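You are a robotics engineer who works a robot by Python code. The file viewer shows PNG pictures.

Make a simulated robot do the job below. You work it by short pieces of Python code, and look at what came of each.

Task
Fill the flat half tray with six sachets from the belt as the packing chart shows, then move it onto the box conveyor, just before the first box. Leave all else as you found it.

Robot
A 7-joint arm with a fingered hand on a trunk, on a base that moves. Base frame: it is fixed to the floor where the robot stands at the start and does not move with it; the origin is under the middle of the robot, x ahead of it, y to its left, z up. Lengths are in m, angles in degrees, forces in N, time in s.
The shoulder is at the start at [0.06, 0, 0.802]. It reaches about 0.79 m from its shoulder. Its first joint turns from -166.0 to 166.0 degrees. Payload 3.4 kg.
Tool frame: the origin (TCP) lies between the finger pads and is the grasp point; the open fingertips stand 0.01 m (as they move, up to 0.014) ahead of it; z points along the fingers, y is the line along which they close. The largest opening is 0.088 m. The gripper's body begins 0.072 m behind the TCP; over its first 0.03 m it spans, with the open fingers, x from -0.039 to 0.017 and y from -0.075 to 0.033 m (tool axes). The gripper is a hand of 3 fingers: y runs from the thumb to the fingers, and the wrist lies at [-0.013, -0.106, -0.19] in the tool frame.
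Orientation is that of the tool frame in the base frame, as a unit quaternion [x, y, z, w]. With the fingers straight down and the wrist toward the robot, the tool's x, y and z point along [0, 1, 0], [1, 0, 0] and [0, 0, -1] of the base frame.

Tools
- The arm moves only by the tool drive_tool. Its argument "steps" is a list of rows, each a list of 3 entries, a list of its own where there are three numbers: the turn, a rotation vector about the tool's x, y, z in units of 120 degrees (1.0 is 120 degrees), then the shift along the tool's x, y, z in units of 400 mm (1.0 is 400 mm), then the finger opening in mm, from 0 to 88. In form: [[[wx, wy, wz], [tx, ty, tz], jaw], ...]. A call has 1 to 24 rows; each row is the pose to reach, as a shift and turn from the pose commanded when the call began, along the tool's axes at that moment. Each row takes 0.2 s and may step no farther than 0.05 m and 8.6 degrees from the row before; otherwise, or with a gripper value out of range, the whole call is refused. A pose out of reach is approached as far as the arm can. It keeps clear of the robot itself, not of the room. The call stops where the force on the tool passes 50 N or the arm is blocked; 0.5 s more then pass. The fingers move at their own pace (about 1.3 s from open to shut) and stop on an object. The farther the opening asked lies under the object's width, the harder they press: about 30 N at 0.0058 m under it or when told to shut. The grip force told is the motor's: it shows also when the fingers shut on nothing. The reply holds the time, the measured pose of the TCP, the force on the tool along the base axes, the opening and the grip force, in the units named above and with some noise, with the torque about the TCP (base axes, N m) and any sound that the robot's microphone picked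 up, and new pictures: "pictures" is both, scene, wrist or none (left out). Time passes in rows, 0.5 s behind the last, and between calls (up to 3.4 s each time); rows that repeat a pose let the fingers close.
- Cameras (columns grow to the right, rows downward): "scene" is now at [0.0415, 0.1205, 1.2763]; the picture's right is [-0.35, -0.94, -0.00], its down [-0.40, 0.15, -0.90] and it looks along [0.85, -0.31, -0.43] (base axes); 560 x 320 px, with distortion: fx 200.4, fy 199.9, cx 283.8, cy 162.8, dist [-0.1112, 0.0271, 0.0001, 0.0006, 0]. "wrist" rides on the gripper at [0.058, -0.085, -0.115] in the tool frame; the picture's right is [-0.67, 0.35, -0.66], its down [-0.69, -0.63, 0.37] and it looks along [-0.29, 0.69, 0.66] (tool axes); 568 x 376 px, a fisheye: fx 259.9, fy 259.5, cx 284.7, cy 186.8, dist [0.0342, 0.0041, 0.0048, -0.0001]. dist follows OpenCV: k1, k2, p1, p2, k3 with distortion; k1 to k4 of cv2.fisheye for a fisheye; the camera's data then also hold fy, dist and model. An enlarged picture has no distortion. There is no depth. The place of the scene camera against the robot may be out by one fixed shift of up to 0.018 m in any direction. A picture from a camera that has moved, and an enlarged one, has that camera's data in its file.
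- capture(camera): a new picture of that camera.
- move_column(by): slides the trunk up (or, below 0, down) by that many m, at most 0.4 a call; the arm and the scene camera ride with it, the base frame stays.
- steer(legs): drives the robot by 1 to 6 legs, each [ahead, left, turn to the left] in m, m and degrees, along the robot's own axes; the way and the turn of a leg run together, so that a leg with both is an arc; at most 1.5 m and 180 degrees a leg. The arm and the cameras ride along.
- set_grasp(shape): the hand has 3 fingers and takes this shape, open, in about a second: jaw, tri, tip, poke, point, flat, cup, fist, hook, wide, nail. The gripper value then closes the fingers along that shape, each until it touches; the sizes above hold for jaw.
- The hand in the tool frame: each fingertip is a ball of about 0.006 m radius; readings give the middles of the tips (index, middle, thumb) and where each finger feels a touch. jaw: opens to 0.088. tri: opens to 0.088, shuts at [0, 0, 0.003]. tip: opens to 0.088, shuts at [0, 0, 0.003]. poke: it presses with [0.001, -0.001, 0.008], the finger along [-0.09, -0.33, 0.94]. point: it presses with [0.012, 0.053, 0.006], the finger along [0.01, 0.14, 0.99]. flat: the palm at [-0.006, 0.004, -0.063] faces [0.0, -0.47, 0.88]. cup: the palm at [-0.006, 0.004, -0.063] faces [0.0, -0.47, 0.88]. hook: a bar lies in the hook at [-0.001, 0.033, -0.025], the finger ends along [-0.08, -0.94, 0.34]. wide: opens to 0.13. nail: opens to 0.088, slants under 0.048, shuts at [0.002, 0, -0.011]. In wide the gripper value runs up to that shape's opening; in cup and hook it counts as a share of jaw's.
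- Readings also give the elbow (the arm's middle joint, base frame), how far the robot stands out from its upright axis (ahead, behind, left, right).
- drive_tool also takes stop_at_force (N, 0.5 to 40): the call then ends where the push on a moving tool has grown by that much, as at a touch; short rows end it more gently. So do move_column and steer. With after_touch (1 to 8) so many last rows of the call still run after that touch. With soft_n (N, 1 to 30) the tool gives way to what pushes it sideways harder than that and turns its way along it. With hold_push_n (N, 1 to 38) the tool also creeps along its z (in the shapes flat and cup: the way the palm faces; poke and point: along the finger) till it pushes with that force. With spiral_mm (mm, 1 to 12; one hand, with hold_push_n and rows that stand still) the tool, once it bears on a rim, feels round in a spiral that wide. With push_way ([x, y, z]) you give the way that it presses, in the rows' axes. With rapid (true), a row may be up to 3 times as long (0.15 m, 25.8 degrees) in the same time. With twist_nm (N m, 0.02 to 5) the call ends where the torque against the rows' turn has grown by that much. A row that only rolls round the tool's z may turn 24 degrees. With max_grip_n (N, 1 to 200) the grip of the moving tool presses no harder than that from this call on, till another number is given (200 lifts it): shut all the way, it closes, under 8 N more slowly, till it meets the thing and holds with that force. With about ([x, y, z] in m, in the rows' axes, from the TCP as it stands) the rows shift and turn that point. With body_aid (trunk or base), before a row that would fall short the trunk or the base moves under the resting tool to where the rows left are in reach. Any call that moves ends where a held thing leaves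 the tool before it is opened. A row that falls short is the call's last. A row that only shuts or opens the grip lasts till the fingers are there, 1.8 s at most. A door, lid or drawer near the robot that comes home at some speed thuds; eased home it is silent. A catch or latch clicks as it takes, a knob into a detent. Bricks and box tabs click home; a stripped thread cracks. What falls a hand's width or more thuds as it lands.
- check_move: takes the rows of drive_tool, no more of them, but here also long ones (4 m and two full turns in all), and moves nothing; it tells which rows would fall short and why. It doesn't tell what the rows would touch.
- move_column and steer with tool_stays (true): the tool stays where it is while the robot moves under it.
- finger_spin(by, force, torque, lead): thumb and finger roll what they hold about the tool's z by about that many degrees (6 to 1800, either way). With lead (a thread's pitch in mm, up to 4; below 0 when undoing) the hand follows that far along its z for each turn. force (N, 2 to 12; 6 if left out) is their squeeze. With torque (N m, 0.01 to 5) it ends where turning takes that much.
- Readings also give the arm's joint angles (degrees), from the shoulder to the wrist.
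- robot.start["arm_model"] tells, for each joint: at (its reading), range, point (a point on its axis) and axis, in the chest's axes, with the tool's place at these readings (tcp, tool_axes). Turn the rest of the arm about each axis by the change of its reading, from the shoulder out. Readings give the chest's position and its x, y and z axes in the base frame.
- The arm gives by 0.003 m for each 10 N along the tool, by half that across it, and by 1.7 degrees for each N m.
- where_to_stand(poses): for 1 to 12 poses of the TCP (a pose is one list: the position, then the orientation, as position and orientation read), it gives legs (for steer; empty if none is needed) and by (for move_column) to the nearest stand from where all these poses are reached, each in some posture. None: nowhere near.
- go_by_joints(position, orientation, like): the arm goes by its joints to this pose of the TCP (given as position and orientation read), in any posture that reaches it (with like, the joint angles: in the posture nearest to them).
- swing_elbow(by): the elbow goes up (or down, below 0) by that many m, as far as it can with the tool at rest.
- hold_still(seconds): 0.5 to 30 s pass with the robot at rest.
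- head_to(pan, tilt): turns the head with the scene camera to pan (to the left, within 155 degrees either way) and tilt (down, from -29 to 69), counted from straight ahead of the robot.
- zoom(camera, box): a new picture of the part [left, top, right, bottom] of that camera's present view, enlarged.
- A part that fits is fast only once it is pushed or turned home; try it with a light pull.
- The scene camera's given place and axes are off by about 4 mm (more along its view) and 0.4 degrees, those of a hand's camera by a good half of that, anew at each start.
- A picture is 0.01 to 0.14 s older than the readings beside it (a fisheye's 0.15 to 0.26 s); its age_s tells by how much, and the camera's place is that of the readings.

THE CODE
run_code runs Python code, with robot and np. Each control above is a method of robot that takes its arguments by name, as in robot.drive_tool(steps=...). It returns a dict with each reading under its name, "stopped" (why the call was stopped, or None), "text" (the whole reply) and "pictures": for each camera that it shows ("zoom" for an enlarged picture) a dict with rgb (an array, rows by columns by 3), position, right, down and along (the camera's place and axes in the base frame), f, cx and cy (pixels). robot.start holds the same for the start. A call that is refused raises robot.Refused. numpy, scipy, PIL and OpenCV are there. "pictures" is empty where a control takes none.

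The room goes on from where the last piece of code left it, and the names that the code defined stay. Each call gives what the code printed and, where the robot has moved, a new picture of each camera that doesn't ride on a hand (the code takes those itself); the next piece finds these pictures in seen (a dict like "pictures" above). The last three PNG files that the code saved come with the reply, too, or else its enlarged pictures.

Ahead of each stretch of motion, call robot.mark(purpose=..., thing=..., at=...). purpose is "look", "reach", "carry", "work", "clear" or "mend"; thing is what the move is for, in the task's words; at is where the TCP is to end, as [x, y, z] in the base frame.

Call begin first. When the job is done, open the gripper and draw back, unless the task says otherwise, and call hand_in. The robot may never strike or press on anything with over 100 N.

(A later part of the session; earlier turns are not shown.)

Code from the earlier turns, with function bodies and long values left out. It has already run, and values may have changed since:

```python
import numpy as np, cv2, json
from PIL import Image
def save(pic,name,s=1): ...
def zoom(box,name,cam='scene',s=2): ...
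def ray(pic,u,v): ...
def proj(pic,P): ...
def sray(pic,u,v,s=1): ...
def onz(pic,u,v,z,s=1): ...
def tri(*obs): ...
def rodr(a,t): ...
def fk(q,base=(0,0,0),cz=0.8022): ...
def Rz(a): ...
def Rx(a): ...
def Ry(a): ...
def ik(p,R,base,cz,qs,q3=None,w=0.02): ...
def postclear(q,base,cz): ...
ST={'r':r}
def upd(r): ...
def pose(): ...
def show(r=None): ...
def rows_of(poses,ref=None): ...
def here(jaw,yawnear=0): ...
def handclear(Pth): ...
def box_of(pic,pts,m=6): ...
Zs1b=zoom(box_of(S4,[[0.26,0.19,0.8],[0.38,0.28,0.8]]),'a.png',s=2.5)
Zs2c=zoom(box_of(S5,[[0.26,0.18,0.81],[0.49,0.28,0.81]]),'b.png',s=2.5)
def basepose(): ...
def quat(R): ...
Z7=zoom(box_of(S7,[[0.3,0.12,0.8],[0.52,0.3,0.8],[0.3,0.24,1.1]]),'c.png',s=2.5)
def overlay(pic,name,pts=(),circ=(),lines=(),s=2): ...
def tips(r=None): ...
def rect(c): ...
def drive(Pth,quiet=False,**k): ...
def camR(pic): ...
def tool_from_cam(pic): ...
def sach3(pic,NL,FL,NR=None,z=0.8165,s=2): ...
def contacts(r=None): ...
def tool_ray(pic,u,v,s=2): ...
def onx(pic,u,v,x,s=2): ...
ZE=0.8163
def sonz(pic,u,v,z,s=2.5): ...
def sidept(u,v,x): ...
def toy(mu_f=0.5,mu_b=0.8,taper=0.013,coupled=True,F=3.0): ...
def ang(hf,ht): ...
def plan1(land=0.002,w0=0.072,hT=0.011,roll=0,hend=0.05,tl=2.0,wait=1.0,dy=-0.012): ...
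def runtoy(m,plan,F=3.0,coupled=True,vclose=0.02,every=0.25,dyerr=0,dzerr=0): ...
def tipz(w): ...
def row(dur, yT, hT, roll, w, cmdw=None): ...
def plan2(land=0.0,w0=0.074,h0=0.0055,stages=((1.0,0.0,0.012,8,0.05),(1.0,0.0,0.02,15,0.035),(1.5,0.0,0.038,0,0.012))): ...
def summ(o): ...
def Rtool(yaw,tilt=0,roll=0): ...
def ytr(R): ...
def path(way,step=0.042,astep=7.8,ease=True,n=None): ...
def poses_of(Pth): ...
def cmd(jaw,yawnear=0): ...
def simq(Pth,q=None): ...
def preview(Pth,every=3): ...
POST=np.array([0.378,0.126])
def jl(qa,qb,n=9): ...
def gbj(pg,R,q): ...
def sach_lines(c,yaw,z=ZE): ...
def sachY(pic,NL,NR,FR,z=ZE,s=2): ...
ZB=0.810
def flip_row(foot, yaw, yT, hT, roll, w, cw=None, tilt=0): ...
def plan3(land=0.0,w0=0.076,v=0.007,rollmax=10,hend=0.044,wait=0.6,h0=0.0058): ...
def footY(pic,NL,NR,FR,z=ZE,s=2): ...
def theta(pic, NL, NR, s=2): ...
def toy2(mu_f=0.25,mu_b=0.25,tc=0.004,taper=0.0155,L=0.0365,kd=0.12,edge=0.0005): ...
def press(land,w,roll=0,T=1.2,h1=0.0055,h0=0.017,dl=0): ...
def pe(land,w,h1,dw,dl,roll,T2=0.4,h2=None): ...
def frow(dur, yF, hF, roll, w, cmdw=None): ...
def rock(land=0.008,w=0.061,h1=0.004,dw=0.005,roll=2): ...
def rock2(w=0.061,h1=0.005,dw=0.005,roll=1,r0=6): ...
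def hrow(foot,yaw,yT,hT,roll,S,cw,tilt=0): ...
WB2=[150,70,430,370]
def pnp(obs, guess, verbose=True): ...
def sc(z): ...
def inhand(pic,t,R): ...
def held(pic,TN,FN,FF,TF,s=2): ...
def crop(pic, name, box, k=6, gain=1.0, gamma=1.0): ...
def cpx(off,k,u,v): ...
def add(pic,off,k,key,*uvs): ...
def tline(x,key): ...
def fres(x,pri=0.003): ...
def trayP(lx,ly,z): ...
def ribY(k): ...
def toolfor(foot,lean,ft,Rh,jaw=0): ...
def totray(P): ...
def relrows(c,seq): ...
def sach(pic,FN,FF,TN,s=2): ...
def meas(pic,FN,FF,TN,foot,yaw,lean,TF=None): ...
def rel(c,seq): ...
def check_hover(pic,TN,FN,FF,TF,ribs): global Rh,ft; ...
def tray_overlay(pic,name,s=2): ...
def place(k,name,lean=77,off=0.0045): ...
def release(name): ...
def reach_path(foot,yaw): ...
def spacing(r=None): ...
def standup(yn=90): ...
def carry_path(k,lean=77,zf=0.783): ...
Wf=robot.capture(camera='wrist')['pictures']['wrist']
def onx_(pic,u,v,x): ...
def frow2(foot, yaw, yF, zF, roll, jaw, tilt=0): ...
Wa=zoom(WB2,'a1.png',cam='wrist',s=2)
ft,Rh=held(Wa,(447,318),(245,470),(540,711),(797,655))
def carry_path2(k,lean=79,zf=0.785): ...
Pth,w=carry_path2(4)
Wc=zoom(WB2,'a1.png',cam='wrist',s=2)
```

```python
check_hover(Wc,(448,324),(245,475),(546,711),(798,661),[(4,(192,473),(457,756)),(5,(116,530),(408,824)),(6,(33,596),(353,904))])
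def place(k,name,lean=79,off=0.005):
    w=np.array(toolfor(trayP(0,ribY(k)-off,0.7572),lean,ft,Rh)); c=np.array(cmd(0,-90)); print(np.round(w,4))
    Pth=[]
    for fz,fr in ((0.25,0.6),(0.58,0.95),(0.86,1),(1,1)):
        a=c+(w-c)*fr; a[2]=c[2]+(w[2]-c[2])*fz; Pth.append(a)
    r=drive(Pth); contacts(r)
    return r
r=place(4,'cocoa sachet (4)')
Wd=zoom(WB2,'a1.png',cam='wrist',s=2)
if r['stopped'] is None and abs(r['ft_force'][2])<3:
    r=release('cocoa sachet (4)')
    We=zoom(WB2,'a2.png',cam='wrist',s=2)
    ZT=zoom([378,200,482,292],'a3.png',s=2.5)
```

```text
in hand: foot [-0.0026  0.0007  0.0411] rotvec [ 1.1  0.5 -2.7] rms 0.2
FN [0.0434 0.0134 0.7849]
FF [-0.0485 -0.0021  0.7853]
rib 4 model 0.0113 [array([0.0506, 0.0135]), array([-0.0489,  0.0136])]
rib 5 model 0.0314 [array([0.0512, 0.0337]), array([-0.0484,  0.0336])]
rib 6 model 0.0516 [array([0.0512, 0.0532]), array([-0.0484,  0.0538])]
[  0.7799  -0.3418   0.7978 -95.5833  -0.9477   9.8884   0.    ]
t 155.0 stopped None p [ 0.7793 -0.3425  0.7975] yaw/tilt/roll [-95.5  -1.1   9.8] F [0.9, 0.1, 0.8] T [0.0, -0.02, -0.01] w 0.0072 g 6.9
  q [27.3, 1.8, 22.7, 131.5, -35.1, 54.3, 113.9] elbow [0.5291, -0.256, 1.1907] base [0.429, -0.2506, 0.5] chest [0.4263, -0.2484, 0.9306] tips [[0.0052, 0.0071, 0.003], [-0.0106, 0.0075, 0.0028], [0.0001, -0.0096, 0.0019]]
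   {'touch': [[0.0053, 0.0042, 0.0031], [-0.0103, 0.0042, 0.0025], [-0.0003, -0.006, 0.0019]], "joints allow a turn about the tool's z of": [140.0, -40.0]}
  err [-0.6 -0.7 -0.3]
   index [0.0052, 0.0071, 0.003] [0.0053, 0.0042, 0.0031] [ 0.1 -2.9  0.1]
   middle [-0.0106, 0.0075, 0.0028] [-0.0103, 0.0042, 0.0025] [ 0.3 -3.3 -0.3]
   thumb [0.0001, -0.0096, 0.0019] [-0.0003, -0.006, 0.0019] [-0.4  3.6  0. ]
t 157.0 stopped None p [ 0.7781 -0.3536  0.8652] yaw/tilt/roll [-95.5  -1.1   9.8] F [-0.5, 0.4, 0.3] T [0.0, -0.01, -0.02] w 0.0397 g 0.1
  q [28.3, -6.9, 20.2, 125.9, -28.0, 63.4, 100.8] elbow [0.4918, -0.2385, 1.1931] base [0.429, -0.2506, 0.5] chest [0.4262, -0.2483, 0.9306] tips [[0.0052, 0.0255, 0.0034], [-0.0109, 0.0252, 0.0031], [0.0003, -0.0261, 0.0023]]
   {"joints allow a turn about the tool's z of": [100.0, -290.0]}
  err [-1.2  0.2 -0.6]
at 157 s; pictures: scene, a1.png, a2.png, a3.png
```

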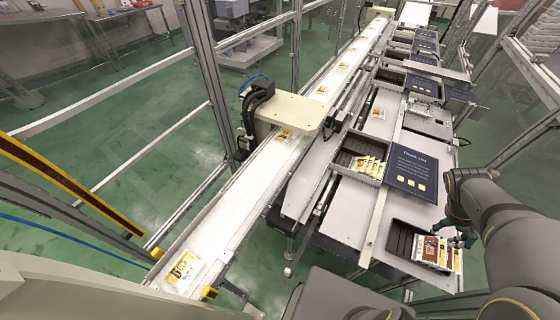

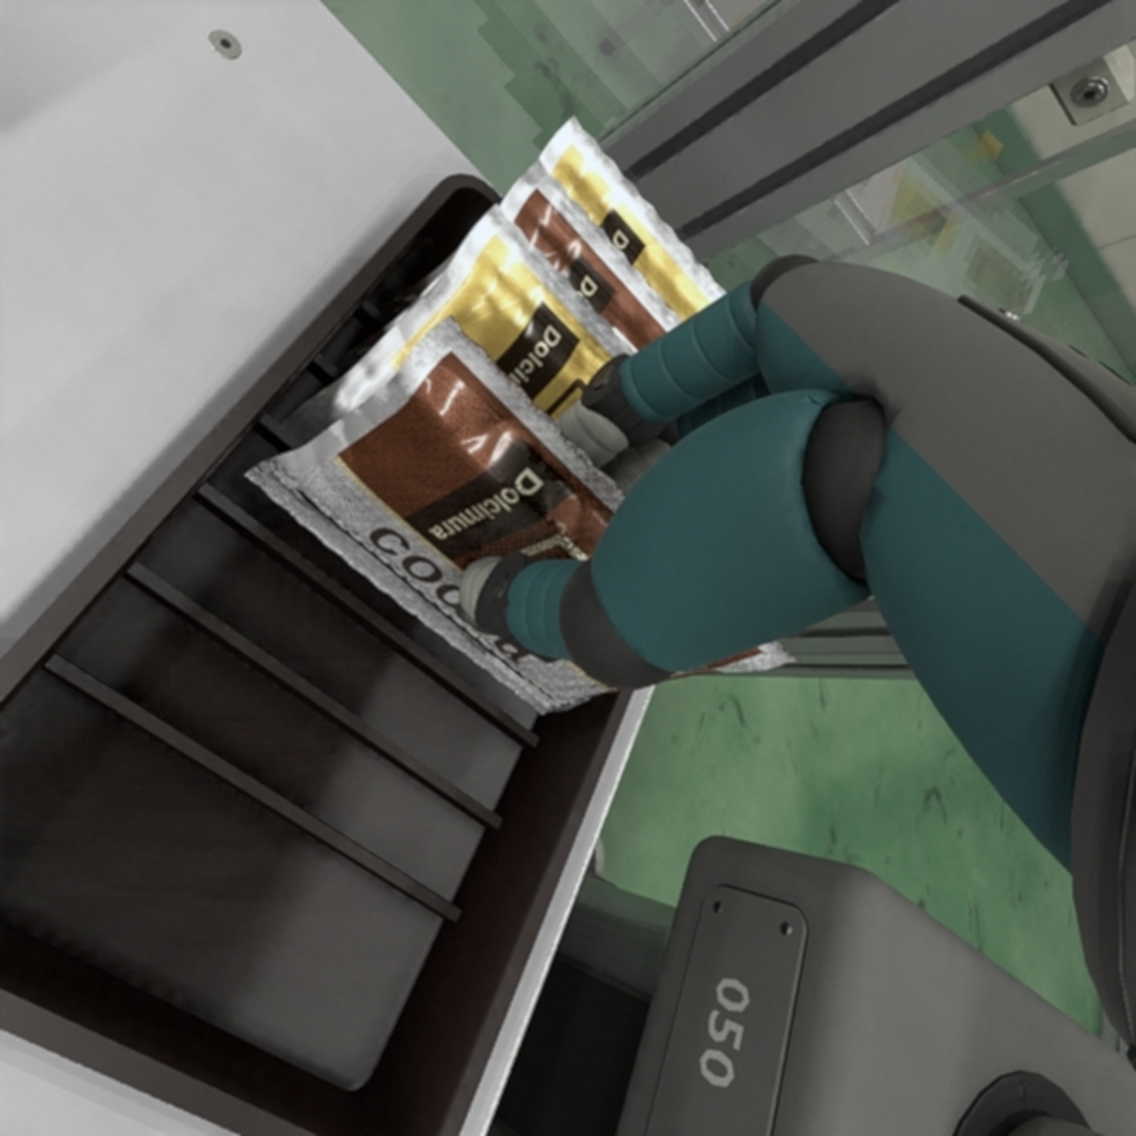

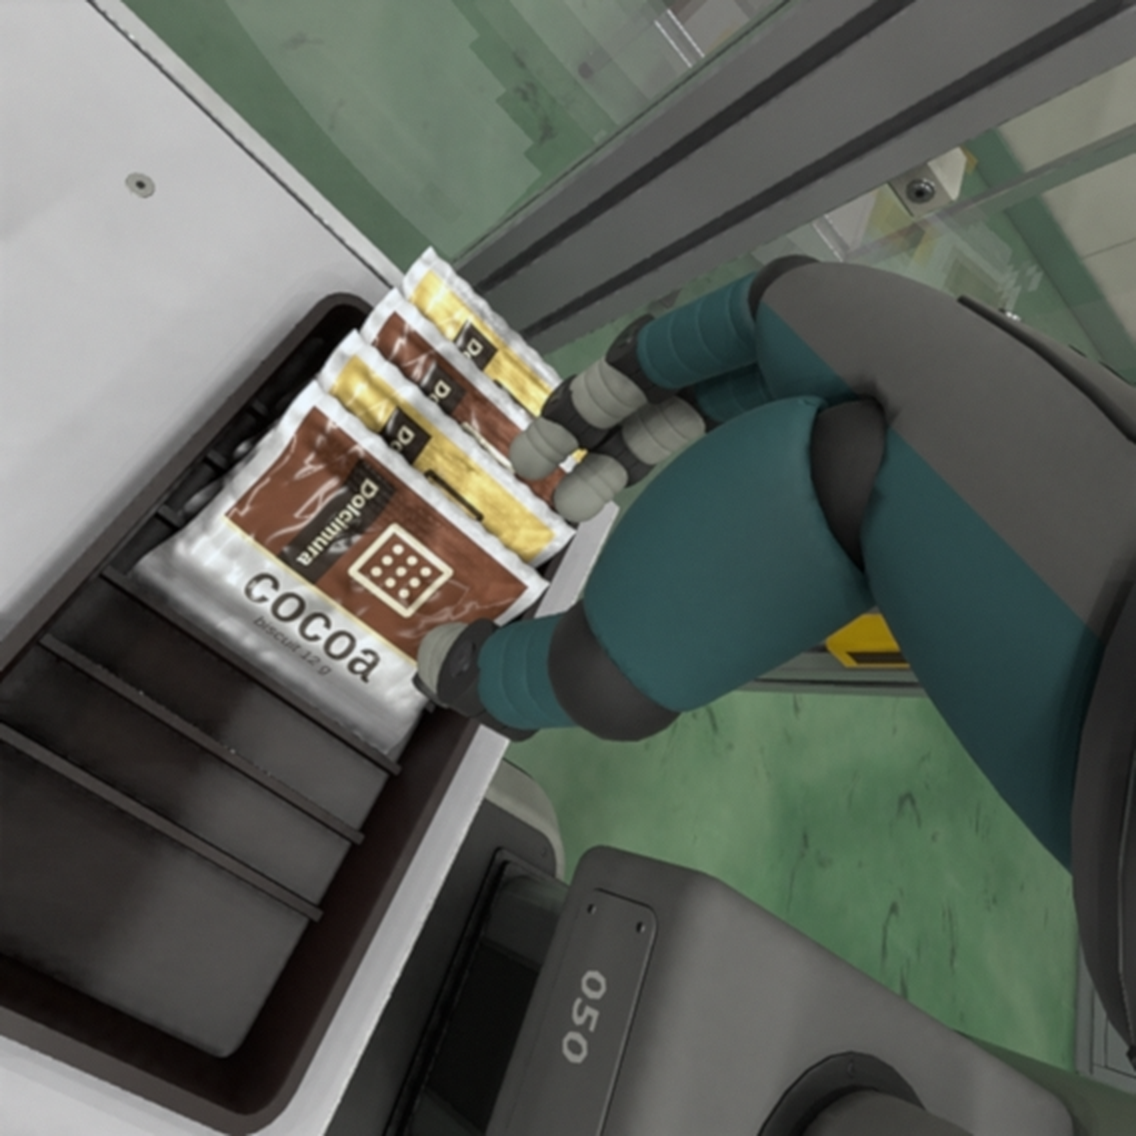

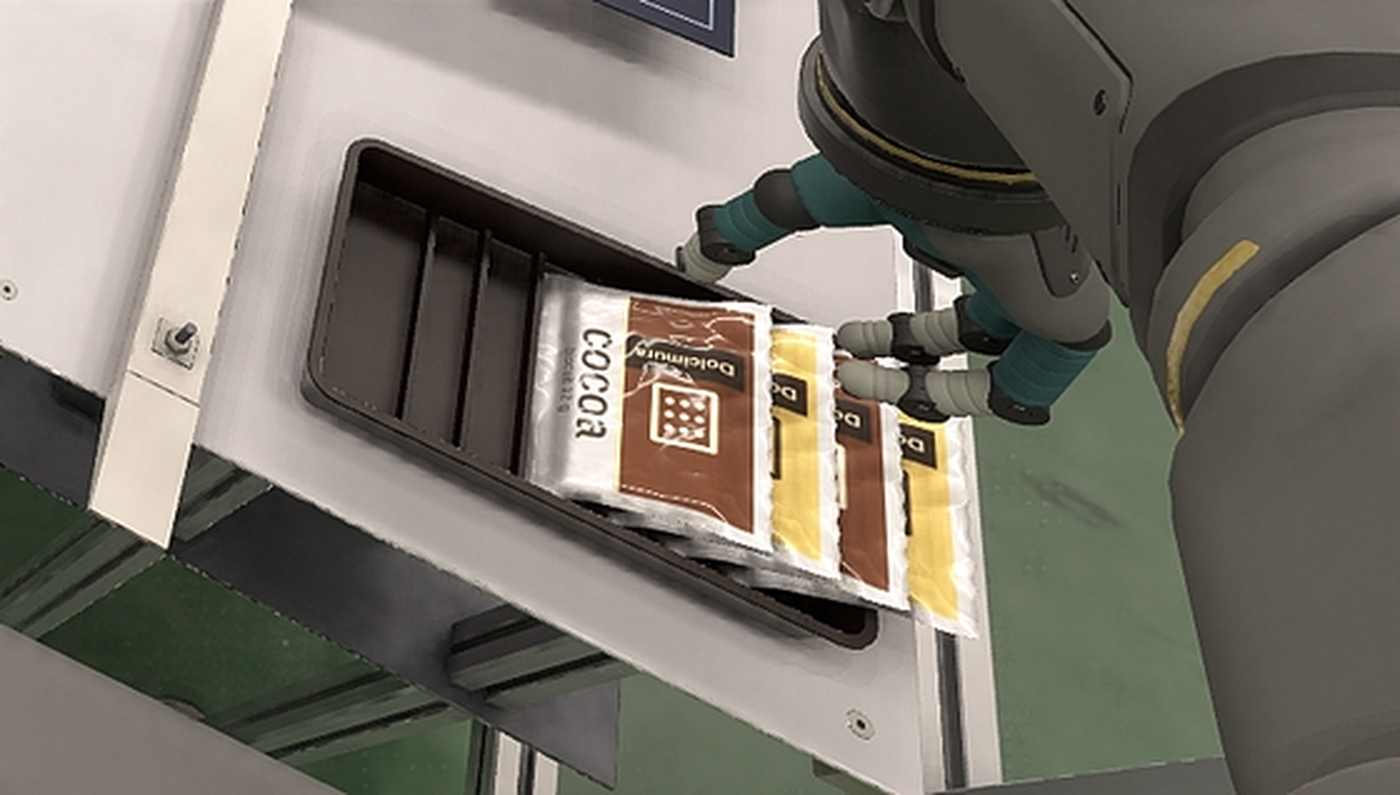

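```python
for i,n in enumerate(('Zs1b','Zs2c','Z7')):
    P=globals()[n]; print(n,P['position'],np.round(proj(P,[0.26,0.245,0.816]))); save(P,'a%d.png'%(i+1),2)
base,cz=basepose(); q=np.array(ST['r']['joint angles'])
pp,RR,P,A=fk(q,base,cz); print(np.round(P,3),pp)
```

```text
Zs1b [0.0338 0.1583 1.3706] [242. 266.]
Zs2c [ 0.0189 -0.0139  1.3706] [209. 286.]
Z7 [0.0055 0.0257 1.3627] [220. 276.]
[[ 0.487 -0.248  0.777]
 [ 0.487 -0.248  0.931]
 [ 0.479 -0.244  1.008]
 [ 0.493 -0.238  1.193]
 [ 0.595 -0.253  1.174]
 [ 0.777 -0.282  1.07 ]
 [ 0.773 -0.314  1.008]] [ 0.7789 -0.3542  0.865 ]
at 157 s; pictures: a1.png, a2.png, a3.png
```

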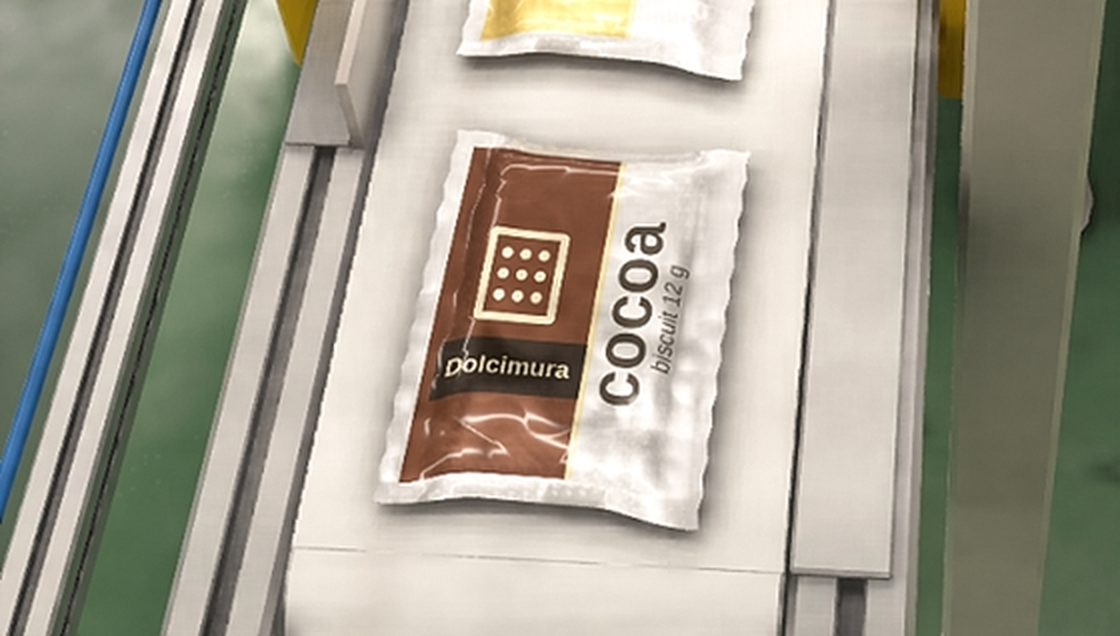

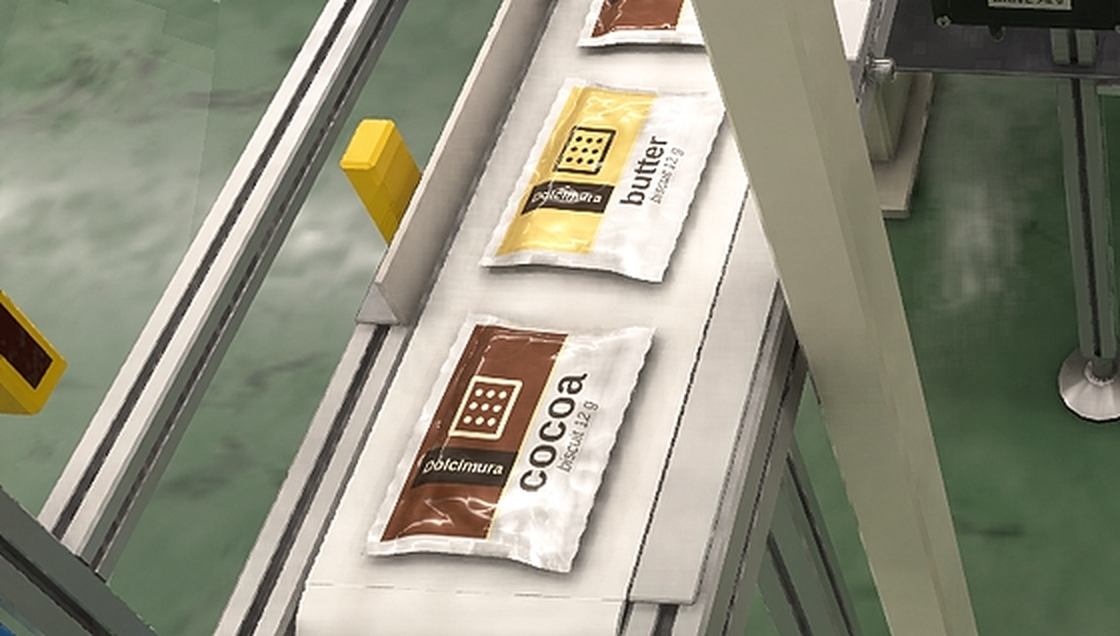

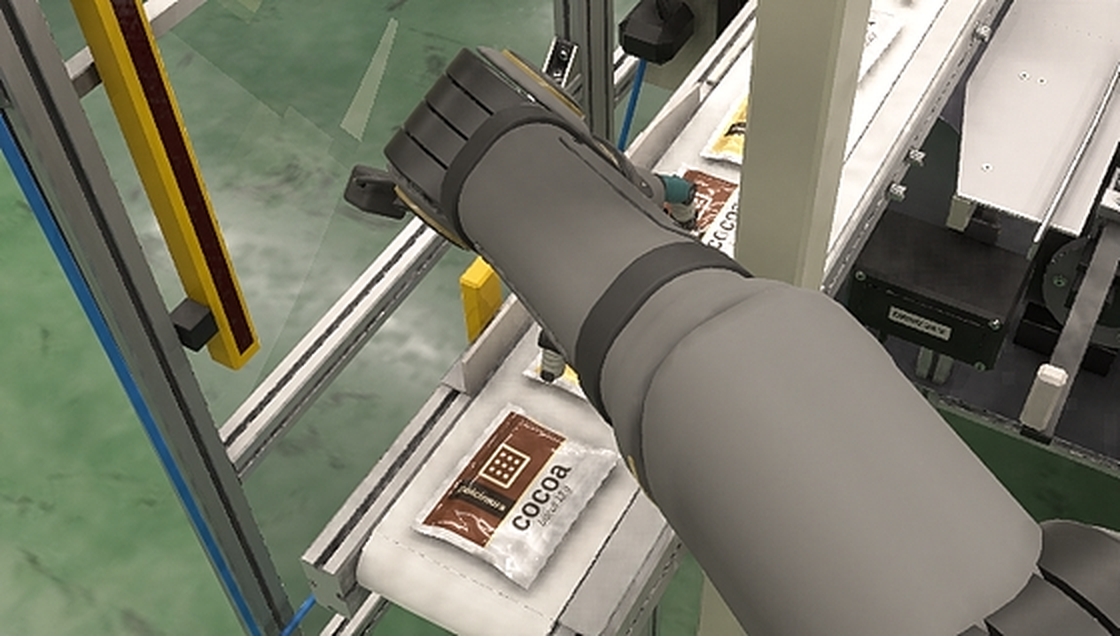

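```python
print('cocoa6 corners',[np.round(sonz(Zs1b,*uv,ZE,2),4) if False else np.round(onz(sc(Zs1b),*uv,ZE,2),4) for uv in ((374,502),(697,530),(750,150),(458,129))])
print('cocoa6 corners',[np.round(onz(sc(Zs2c),*uv,ZE,2),4) for uv in ((367,555),(570,573),(656,327),(470,316))])
print('butter5',[np.round(onz(sc(Zs2c),*uv,ZE,2),4) for uv in ((481,265),(662,283),(568,80))], 'roller',np.round(onz(sc(Zs1b),550,561,ZB,2),4))
def sqd(P):
    d=np.abs(Rz(3)[:2,:2]@(np.array(P)[:2]-np.array(POST)[:2]))-0.016; return np.linalg.norm(np.maximum(d,0))
def clear(q,base=base,cz=cz):
    pp,RR,P,A=fk(q,base,cz)
    seg=lambda a,b: min(sqd(a+(b-a)*t) for t in np.linspace(0,1,25))
    return np.round([seg(P[3],P[4])-0.055,seg(P[4],P[5])-0.042,seg(P[5],pp+RR@[-0.01,-0.02,-0.08])-0.048,sqd(pp+RR@[0.058,-0.085,-0.115])-0.024],3)
def dragpose(xF,yF,zF,yaw,tilt,roll,jaw):
    R=Rtool(yaw,tilt,roll); return [*(np.array([xF,yF,zF])-R@[-0.002,(jaw/1000+0.0122)/2,0.003]),yaw,tilt,roll,jaw]
for yaw,tilt,roll,jaw in ((175,0,8,85),(175,0,6,125),(175,8,6,125),(175,-8,6,125),(185,0,6,125),(175,0,0,125)):
    w=dragpose(0.258,0.246,0.8175,yaw,tilt,roll,jaw)
    for q3 in (30,55,80):
        q,e=ik(np.array(w[:3]),Rtool(*w[3:6]),base,cz,np.array([-60,30,q3,90,30,60,-90.]),q3=q3)
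        P=fk(q,base,cz)[2]
        print((yaw,tilt,roll,jaw),q.round(0),round(e,1),'elbow',P[3].round(2),'wrist',P[5].round(3),clear(q))
```

```text
cocoa6 corners [array([0.2706, 0.2793, 0.8163]), array([0.2644, 0.2069, 0.8163]), array([0.358 , 0.1986, 0.8163]), array([0.3638, 0.2716, 0.8163])]
cocoa6 corners [array([0.2702, 0.2759, 0.8163]), array([0.2641, 0.2054, 0.8163]), array([0.358 , 0.1978, 0.8163]), array([0.3626, 0.2693, 0.8163])]
butter5 [array([0.3851, 0.2719, 0.8163]), array([0.3771, 0.1999, 0.8163]), array([0.4771, 0.2626, 0.8163])] roller [0.2601 0.2396 0.81  ]
(175, 0, 8, 85) [-84.  45.  30.  67.   7.  61. -74.] 0.0 elbow [ 0.49 -0.04  1.09] wrist [0.385 0.246 1.03 ] [ 0.03  -0.011  0.056  0.01 ]
(175, 0, 8, 85) [-71.  54.  55.  67. -17.  62. -62.] 0.0 elbow [ 0.53 -0.03  1.07] wrist [0.385 0.246 1.03 ] [0.054 0.005 0.056 0.01 ]
(175, 0, 8, 85) [-64.  69.  80.  67. -45.  69. -49.] 0.0 elbow [ 0.56 -0.01  1.02] wrist [0.385 0.246 1.03 ] [0.075 0.018 0.056 0.01 ]
(175, 0, 6, 125) [-80.  44.  30.  71.  11.  61. -78.] 0.0 elbow [ 0.5  -0.05  1.1 ] wrist [0.412 0.243 1.027] [0.047 0.009 0.055 0.009]
(175, 0, 6, 125) [-67.  53.  55.  71. -13.  61. -66.] 0.0 elbow [ 0.55 -0.04  1.07] wrist [0.412 0.243 1.027] [0.074 0.024 0.055 0.009]
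(175, 0, 6, 125) [-60.  68.  80.  71. -42.  68. -52.] 0.0 elbow [ 0.58 -0.02  1.02] wrist [0.412 0.243 1.028] [0.098 0.035 0.055 0.009]
(175, 8, 6, 125) [-82.  52.  30.  58.   9.  73. -74.] 0.0 elbow [ 0.5  -0.03  1.07] wrist [0.414 0.272 1.024] [0.036 0.018 0.071 0.028]
(175, 8, 6, 125) [-72.  60.  55.  58. -14.  73. -63.] 0.0 elbow [ 0.53 -0.02  1.05] wrist [0.414 0.272 1.024] [0.062 0.034 0.071 0.028]
(175, 8, 6, 125) [-66.  72.  80.  58. -40.  78. -53.] 0.0 elbow [ 0.56 -0.01  1.  ] wrist [0.414 0.272 1.024] [0.081 0.046 0.071 0.028]
(175, -8, 6, 125) [-78.  37.  30.  81.  13.  50. -84.] 0.0 elbow [ 0.51 -0.07  1.12] wrist [0.409 0.214 1.027] [ 0.06  -0.002  0.026 -0.009]
(175, -8, 6, 125) [-63.  46.  55.  81. -12.  50. -69.] 0.0 elbow [ 0.55 -0.06  1.1 ] wrist [0.409 0.214 1.027] [ 0.084  0.009  0.026 -0.009]
(175, -8, 6, 125) [-54.  64.  80.  81. -45.  58. -51.] 0.0 elbow [ 0.6  -0.04  1.04] wrist [0.409 0.214 1.027] [ 0.111  0.018  0.026 -0.009]
(185, 0, 6, 125) [-82.  51.  30.  58.   8.  71. -85.] 0.0 elbow [ 0.5  -0.03  1.07] wrist [0.41  0.27  1.027] [0.035 0.014 0.072 0.034]
(185, 0, 6, 125) [-72.  59.  55.  58. -15.  72. -75.] 0.0 elbow [ 0.53 -0.02  1.05] wrist [0.41  0.27  1.027] [0.06  0.03  0.072 0.034]
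(185, 0, 6, 125) [-66.  72.  80.  58. -42.  77. -64.] 0.0 elbow [ 0.55 -0.01  1.01] wrist [0.41  0.27  1.027] [0.079 0.042 0.072 0.034]
(175, 0, 0, 125) [-77.  44.  30.  74.  18.  59. -85.] 0.0 elbow [ 0.52 -0.05  1.1 ] wrist [0.433 0.242 1.01 ] [0.06  0.026 0.054 0.01 ]
(175, 0, 0, 125) [-63.  53.  55.  74.  -7.  57. -72.] 0.0 elbow [ 0.56 -0.04  1.07] wrist [0.433 0.242 1.01 ] [0.09  0.039 0.054 0.01 ]
(175, 0, 0, 125) [-56.  70.  80.  74. -38.  63. -56.] 0.0 elbow [ 0.6  -0.02  1.02] wrist [0.433 0.242 1.01 ] [0.116 0.049 0.054 0.01 ]
at 157 s; pictures: none, as the robot has not moved
```

```python
def post_overlay(pic,name,s=2,zs=(0.3,1.25),off=np.zeros(3)):
    im=cv2.resize(pic['rgb'],None,fx=s,fy=s,interpolation=cv2.INTER_CUBIC).copy()
    for (dx,dy),c in zip(((1,1),(1,-1),(-1,1),(-1,-1)),((255,0,0),(0,255,0),(0,128,255),(255,255,0))):
        xy=np.array(POST[:2])+(Rz(-3)@[dx*.016,dy*.016,0])[:2]
        for z in np.linspace(*zs,150):
            Pw=np.array([*xy,z])-off
            if (Pw-pic['position'])@pic['along']<0.02: continue
            u=(np.array(proj(pic,Pw))+.5)*s-.5
            if np.all(np.abs(u)<3000): cv2.circle(im,(int(u[0]),int(u[1])),1,c,-1)
    Image.fromarray(im).save(name)
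Sn=robot.capture(camera='scene')['pictures']['scene']
Zp=zoom([0,200,260,320],'a1.png',s=2)
post_overlay(Zp,'a1.png',2); post_overlay(Z7,'a2.png',2); post_overlay(Wf,'a3.png',2,zs=(0.0,1.0))
```

```text
at 157 s; pictures: a1.png, a2.png, a3.png
```

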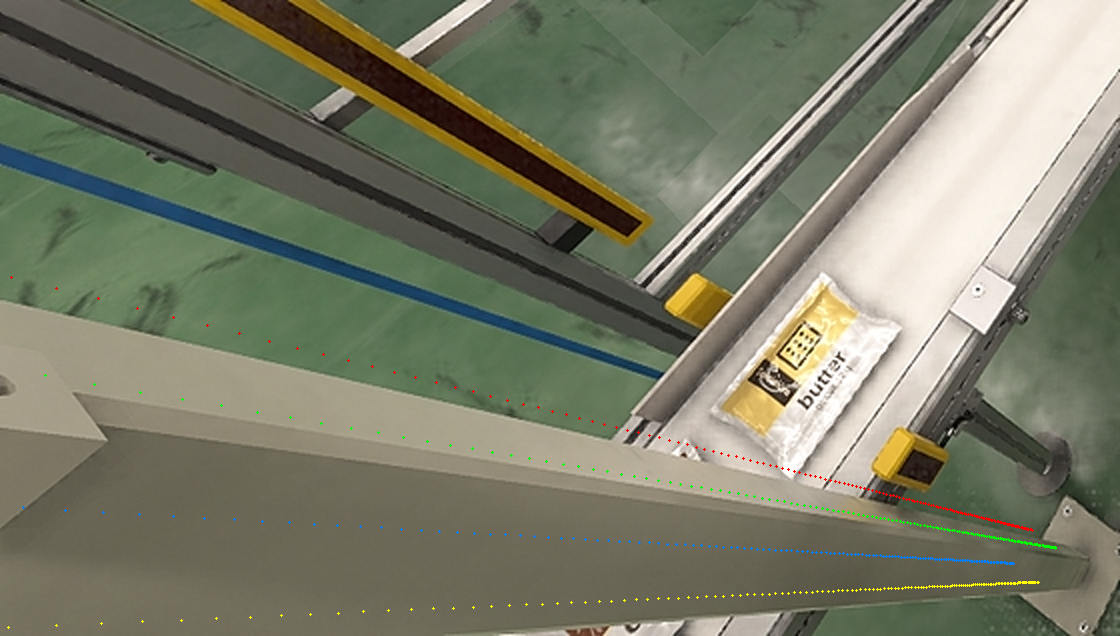

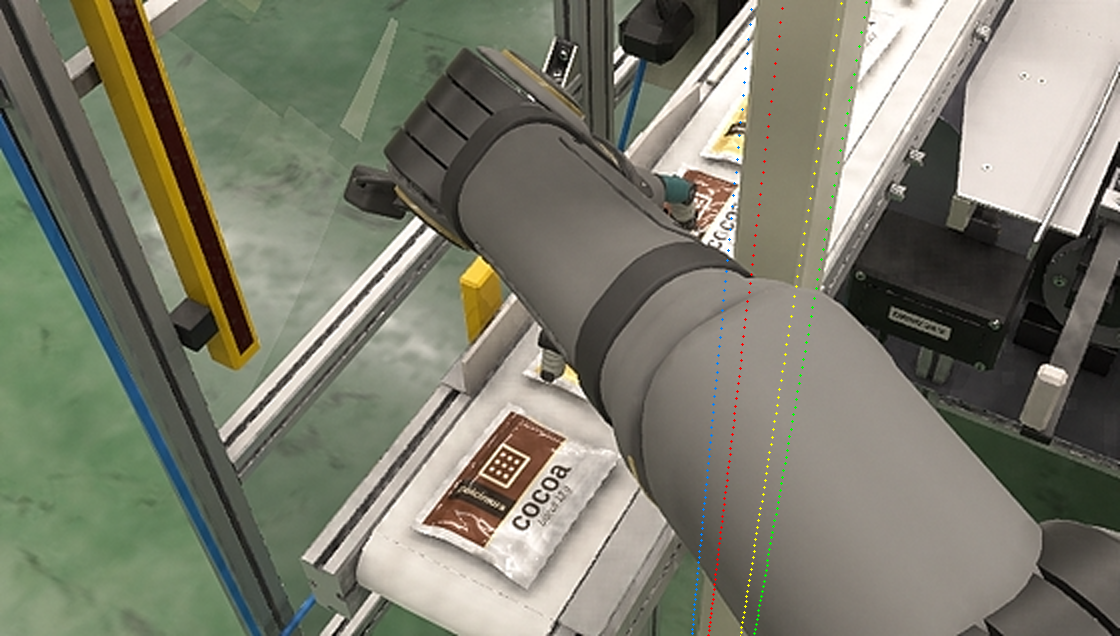

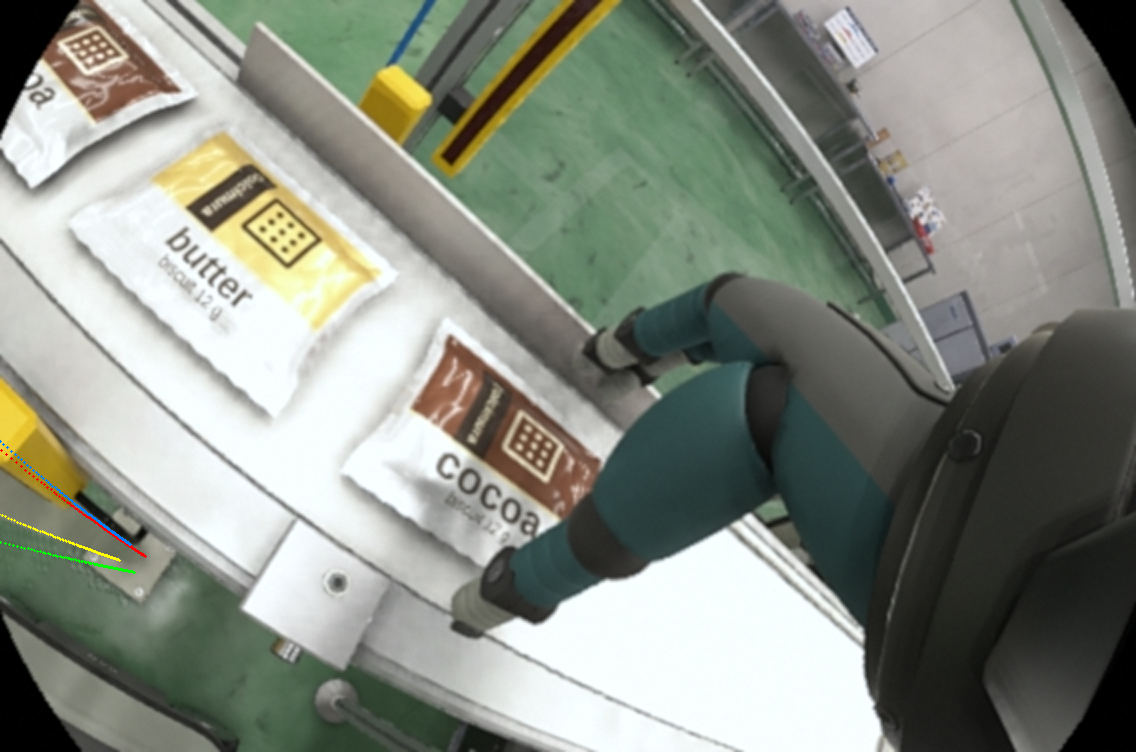

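```python
qa=np.array(ST['r']['joint angles'],float)
for tgt,yw in (((0.50,0.235,0.90),168),((0.47,0.24,0.90),175)):
  for q3 in (50,60):
    Rg=Rtool(yw,9,7); qb,e=ik(np.array(tgt),Rg,base,cz,np.array([-50,40,q3,90,-10,60,-80.]),q3=q3)
    print(tgt,yw,qb.round(1),round(e,2))
    for t in np.linspace(0,1,9):
        q=qa+(qb-qa)*t; pp,RR,P,A=fk(q,base,cz); print('   ',pp.round(3),np.round(ytr(RR)),P[3].round(2),clear(q))
    w0=[*tgt,yw,9,7,40]; hv=dragpose(0.256,0.246,0.845,177,9,7,125); dn=dragpose(0.256,0.246,0.8175,177,9,7,125)
    Pt=path([w0,[0.37,0.245,0.885,176,9,7,100],hv,dn]); Q=simq(Pt,qb)
    print('  end',Q[-1].round(0),np.min([clear(q) for q in Q],0))
```

```text
(0.5, 0.235, 0.9) 168 [-56.2  52.3  50.   51.   -6.2  89.5 -72.7] 0.0
    [ 0.779 -0.354  0.865] [-95.  -1.  10.] [ 0.49 -0.24  1.19] [0.306 0.373 0.5   0.583]
    [ 0.815 -0.265  0.869] [-63. -10.  16.] [ 0.52 -0.24  1.19] [0.322 0.372 0.48  0.531]
    [ 0.824 -0.169  0.875] [-29. -13.  25.] [ 0.55 -0.24  1.18] [0.33  0.363 0.45  0.464]
    [ 0.809 -0.075  0.881] [  5. -11.  34.] [ 0.58 -0.22  1.17] [0.327 0.346 0.411 0.392]
    [0.774 0.01  0.888] [38. -4. 39.] [ 0.6  -0.2   1.16] [0.309 0.323 0.368 0.322]
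    [0.722 0.086 0.894] [71.  5. 39.] [ 0.62 -0.16  1.14] [0.28  0.29  0.307 0.263]
    [0.658 0.149 0.898] [104.  12.  32.] [ 0.62 -0.13  1.12] [0.245 0.25  0.237 0.215]
    [0.583 0.199 0.9  ] [137.  14.  20.] [ 0.61 -0.09  1.1 ] [0.205 0.207 0.172 0.178]
    [0.5   0.235 0.9  ] [168.   9.   7.] [ 0.59 -0.05  1.07] [0.161 0.159 0.117 0.147]
  end [-77.  60.  49.  52. -10.  77. -66.] [0.045 0.026 0.075 0.035]
(0.5, 0.235, 0.9) 168 [-53.1  55.8  60.   51.  -14.7  90.2 -69.1] 0.0
    [ 0.779 -0.354  0.865] [-95.  -1.  10.] [ 0.49 -0.24  1.19] [0.306 0.373 0.5   0.583]
    [ 0.816 -0.263  0.868] [-63. -10.  15.] [ 0.53 -0.24  1.19] [0.323 0.372 0.478 0.528]
    [ 0.824 -0.165  0.872] [-28. -14.  25.] [ 0.56 -0.24  1.18] [0.331 0.362 0.444 0.459]
    [ 0.808 -0.07   0.877] [  7. -13.  34.] [ 0.59 -0.22  1.17] [0.328 0.345 0.403 0.384]
    [0.77  0.017 0.883] [41. -6. 39.] [ 0.61 -0.2   1.16] [0.309 0.321 0.357 0.313]
    [0.716 0.092 0.89 ] [73.  3. 39.] [ 0.62 -0.16  1.14] [0.28  0.287 0.298 0.253]
    [0.652 0.153 0.896] [105.  11.  32.] [ 0.63 -0.13  1.12] [0.247 0.247 0.229 0.207]
    [0.579 0.201 0.9  ] [138.  13.  20.] [ 0.62 -0.09  1.09] [0.21  0.206 0.167 0.173]
    [0.5   0.235 0.9  ] [168.   9.   7.] [ 0.6  -0.05  1.06] [0.171 0.164 0.117 0.147]
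  end [-74.  63.  58.  52. -19.  78. -63.] [0.053 0.031 0.075 0.035]
(0.47, 0.24, 0.9) 175 [-62.9  55.5  50.   44.5  -8.1  93.8 -75.2] 0.0
    [ 0.779 -0.354  0.865] [-95.  -1.  10.] [ 0.49 -0.24  1.19] [0.306 0.373 0.5   0.583]
    [ 0.817 -0.261  0.872] [-62. -10.  16.] [ 0.52 -0.24  1.19] [0.323 0.372 0.479 0.529]
    [ 0.826 -0.16   0.879] [-27. -14.  25.] [ 0.56 -0.24  1.18] [0.33  0.361 0.446 0.459]
    [ 0.808 -0.062  0.886] [  8. -11.  34.] [ 0.59 -0.22  1.17] [0.324 0.342 0.405 0.384]
    [0.768 0.027 0.894] [42. -4. 40.] [ 0.61 -0.19  1.16] [0.302 0.315 0.357 0.311]
    [0.71  0.102 0.9  ] [76.  5. 39.] [ 0.62 -0.15  1.14] [0.268 0.277 0.292 0.249]
    [0.639 0.164 0.904] [109.  12.  32.] [ 0.61 -0.11  1.11] [0.228 0.233 0.219 0.199]
    [0.559 0.21  0.904] [143.  14.  20.] [ 0.6  -0.07  1.09] [0.183 0.184 0.152 0.16 ]
    [0.47 0.24 0.9 ] [175.   9.   7.] [ 0.57 -0.03  1.06] [0.134 0.132 0.101 0.128]
  end [-77.  60.  49.  52. -10.  77. -66.] [0.045 0.026 0.075 0.035]
(0.47, 0.24, 0.9) 175 [-60.3  58.7  60.   44.5 -16.6  94.5 -72. ] 0.0
    [ 0.779 -0.354  0.865] [-95.  -1.  10.] [ 0.49 -0.24  1.19] [0.306 0.373 0.5   0.583]
    [ 0.818 -0.259  0.87 ] [-61. -10.  15.] [ 0.53 -0.24  1.19] [0.323 0.371 0.476 0.526]
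    [ 0.826 -0.155  0.876] [-26. -15.  25.] [ 0.56 -0.24  1.18] [0.331 0.36  0.44  0.453]
    [ 0.806 -0.055  0.883] [ 10. -13.  34.] [ 0.59 -0.22  1.17] [0.324 0.34  0.395 0.375]
    [0.763 0.034 0.891] [45. -6. 40.] [ 0.61 -0.19  1.15] [0.3   0.311 0.345 0.301]
    [0.703 0.109 0.899] [78.  3. 39.] [ 0.62 -0.15  1.13] [0.267 0.272 0.282 0.238]
    [0.632 0.168 0.903] [111.  11.  32.] [ 0.62 -0.11  1.11] [0.229 0.229 0.21  0.189]
    [0.554 0.212 0.904] [144.  13.  20.] [ 0.6  -0.07  1.08] [0.187 0.183 0.148 0.155]
    [0.47 0.24 0.9 ] [175.   9.   7.] [ 0.57 -0.03  1.05] [0.142 0.136 0.101 0.128]
  end [-74.  63.  58.  52. -19.  78. -63.] [0.053 0.031 0.075 0.035]
at 157 s; pictures: none, as the robot has not moved
```

```python
tgt=(0.50,0.235,0.90); Rg=Rtool(168,9,7)
qb,e=ik(np.array(tgt),Rg,base,cz,np.array([-50,40,65,90,-10,60,-80.]),q3=65); print(qb.round(1))
robot.mark(purpose='reach',thing='last cocoa and butter sachets behind the post',at=[0.325,0.243,0.83])
r=gbj(tgt,Rg,qb)
Wg=robot.capture(camera='wrist')['pictures']['wrist']; post_overlay(Wg,'a1.png',2,zs=(0.6,1.0))
Wa=zoom([130,120,390,370],'a2.png',cam='wrist',s=2)
```

```text
[-51.9  57.8  65.   51.  -19.2  90.7 -67.3]
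t 160.2 stopped None p [0.4993 0.235  0.8992] yaw/tilt/roll [168.1   8.9   6.8] F [0.4, -0.3, 0.7] T [-0.03, 0.02, 0.01] w 0.0399 g 0.0
  q [-51.4, 57.8, 65.4, 51.6, -19.1, 90.6, -67.3] elbow [0.6011, -0.0506, 1.0586] base [0.429, -0.2506, 0.5] chest [0.4271, -0.2471, 0.9309] tips [[0.0052, 0.0255, 0.0034], [-0.0109, 0.0252, 0.0031], [-0.0003, -0.0269, 0.0024]]
at 160 s; pictures: scene, a1.png, a2.png
```

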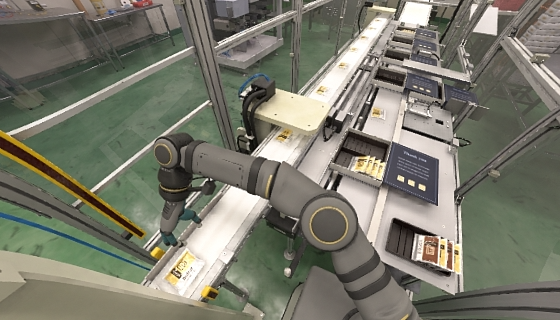

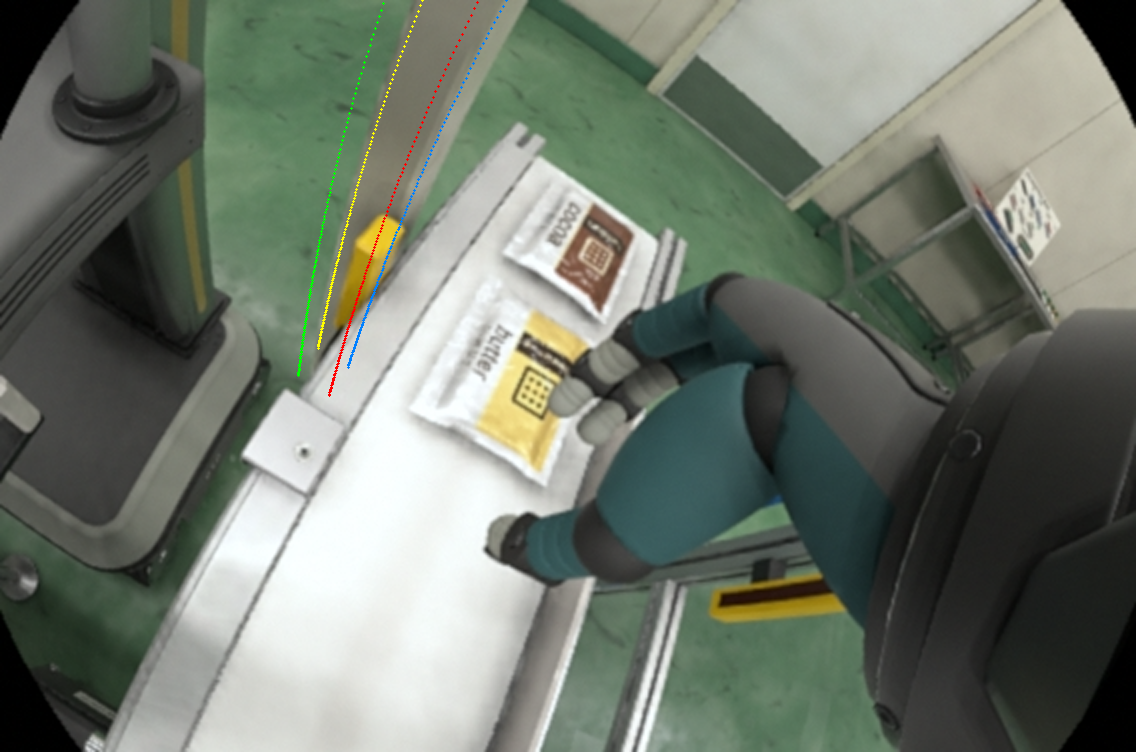

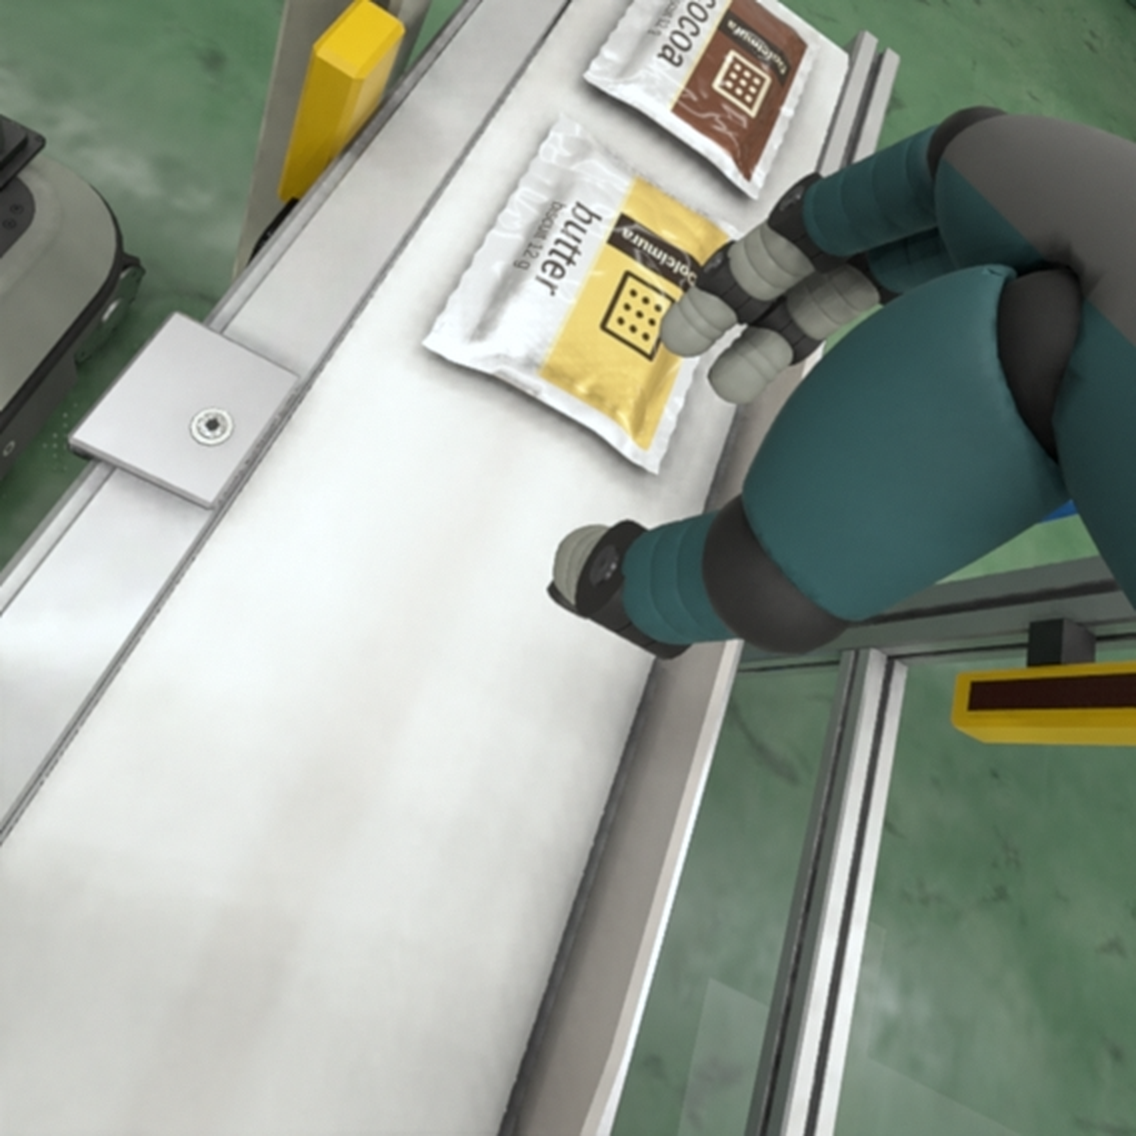

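```python
Wp=zoom([150,0,350,180],'a1.png',cam='wrist',s=2)
```

```text
at 160 s; pictures: a1.png
```

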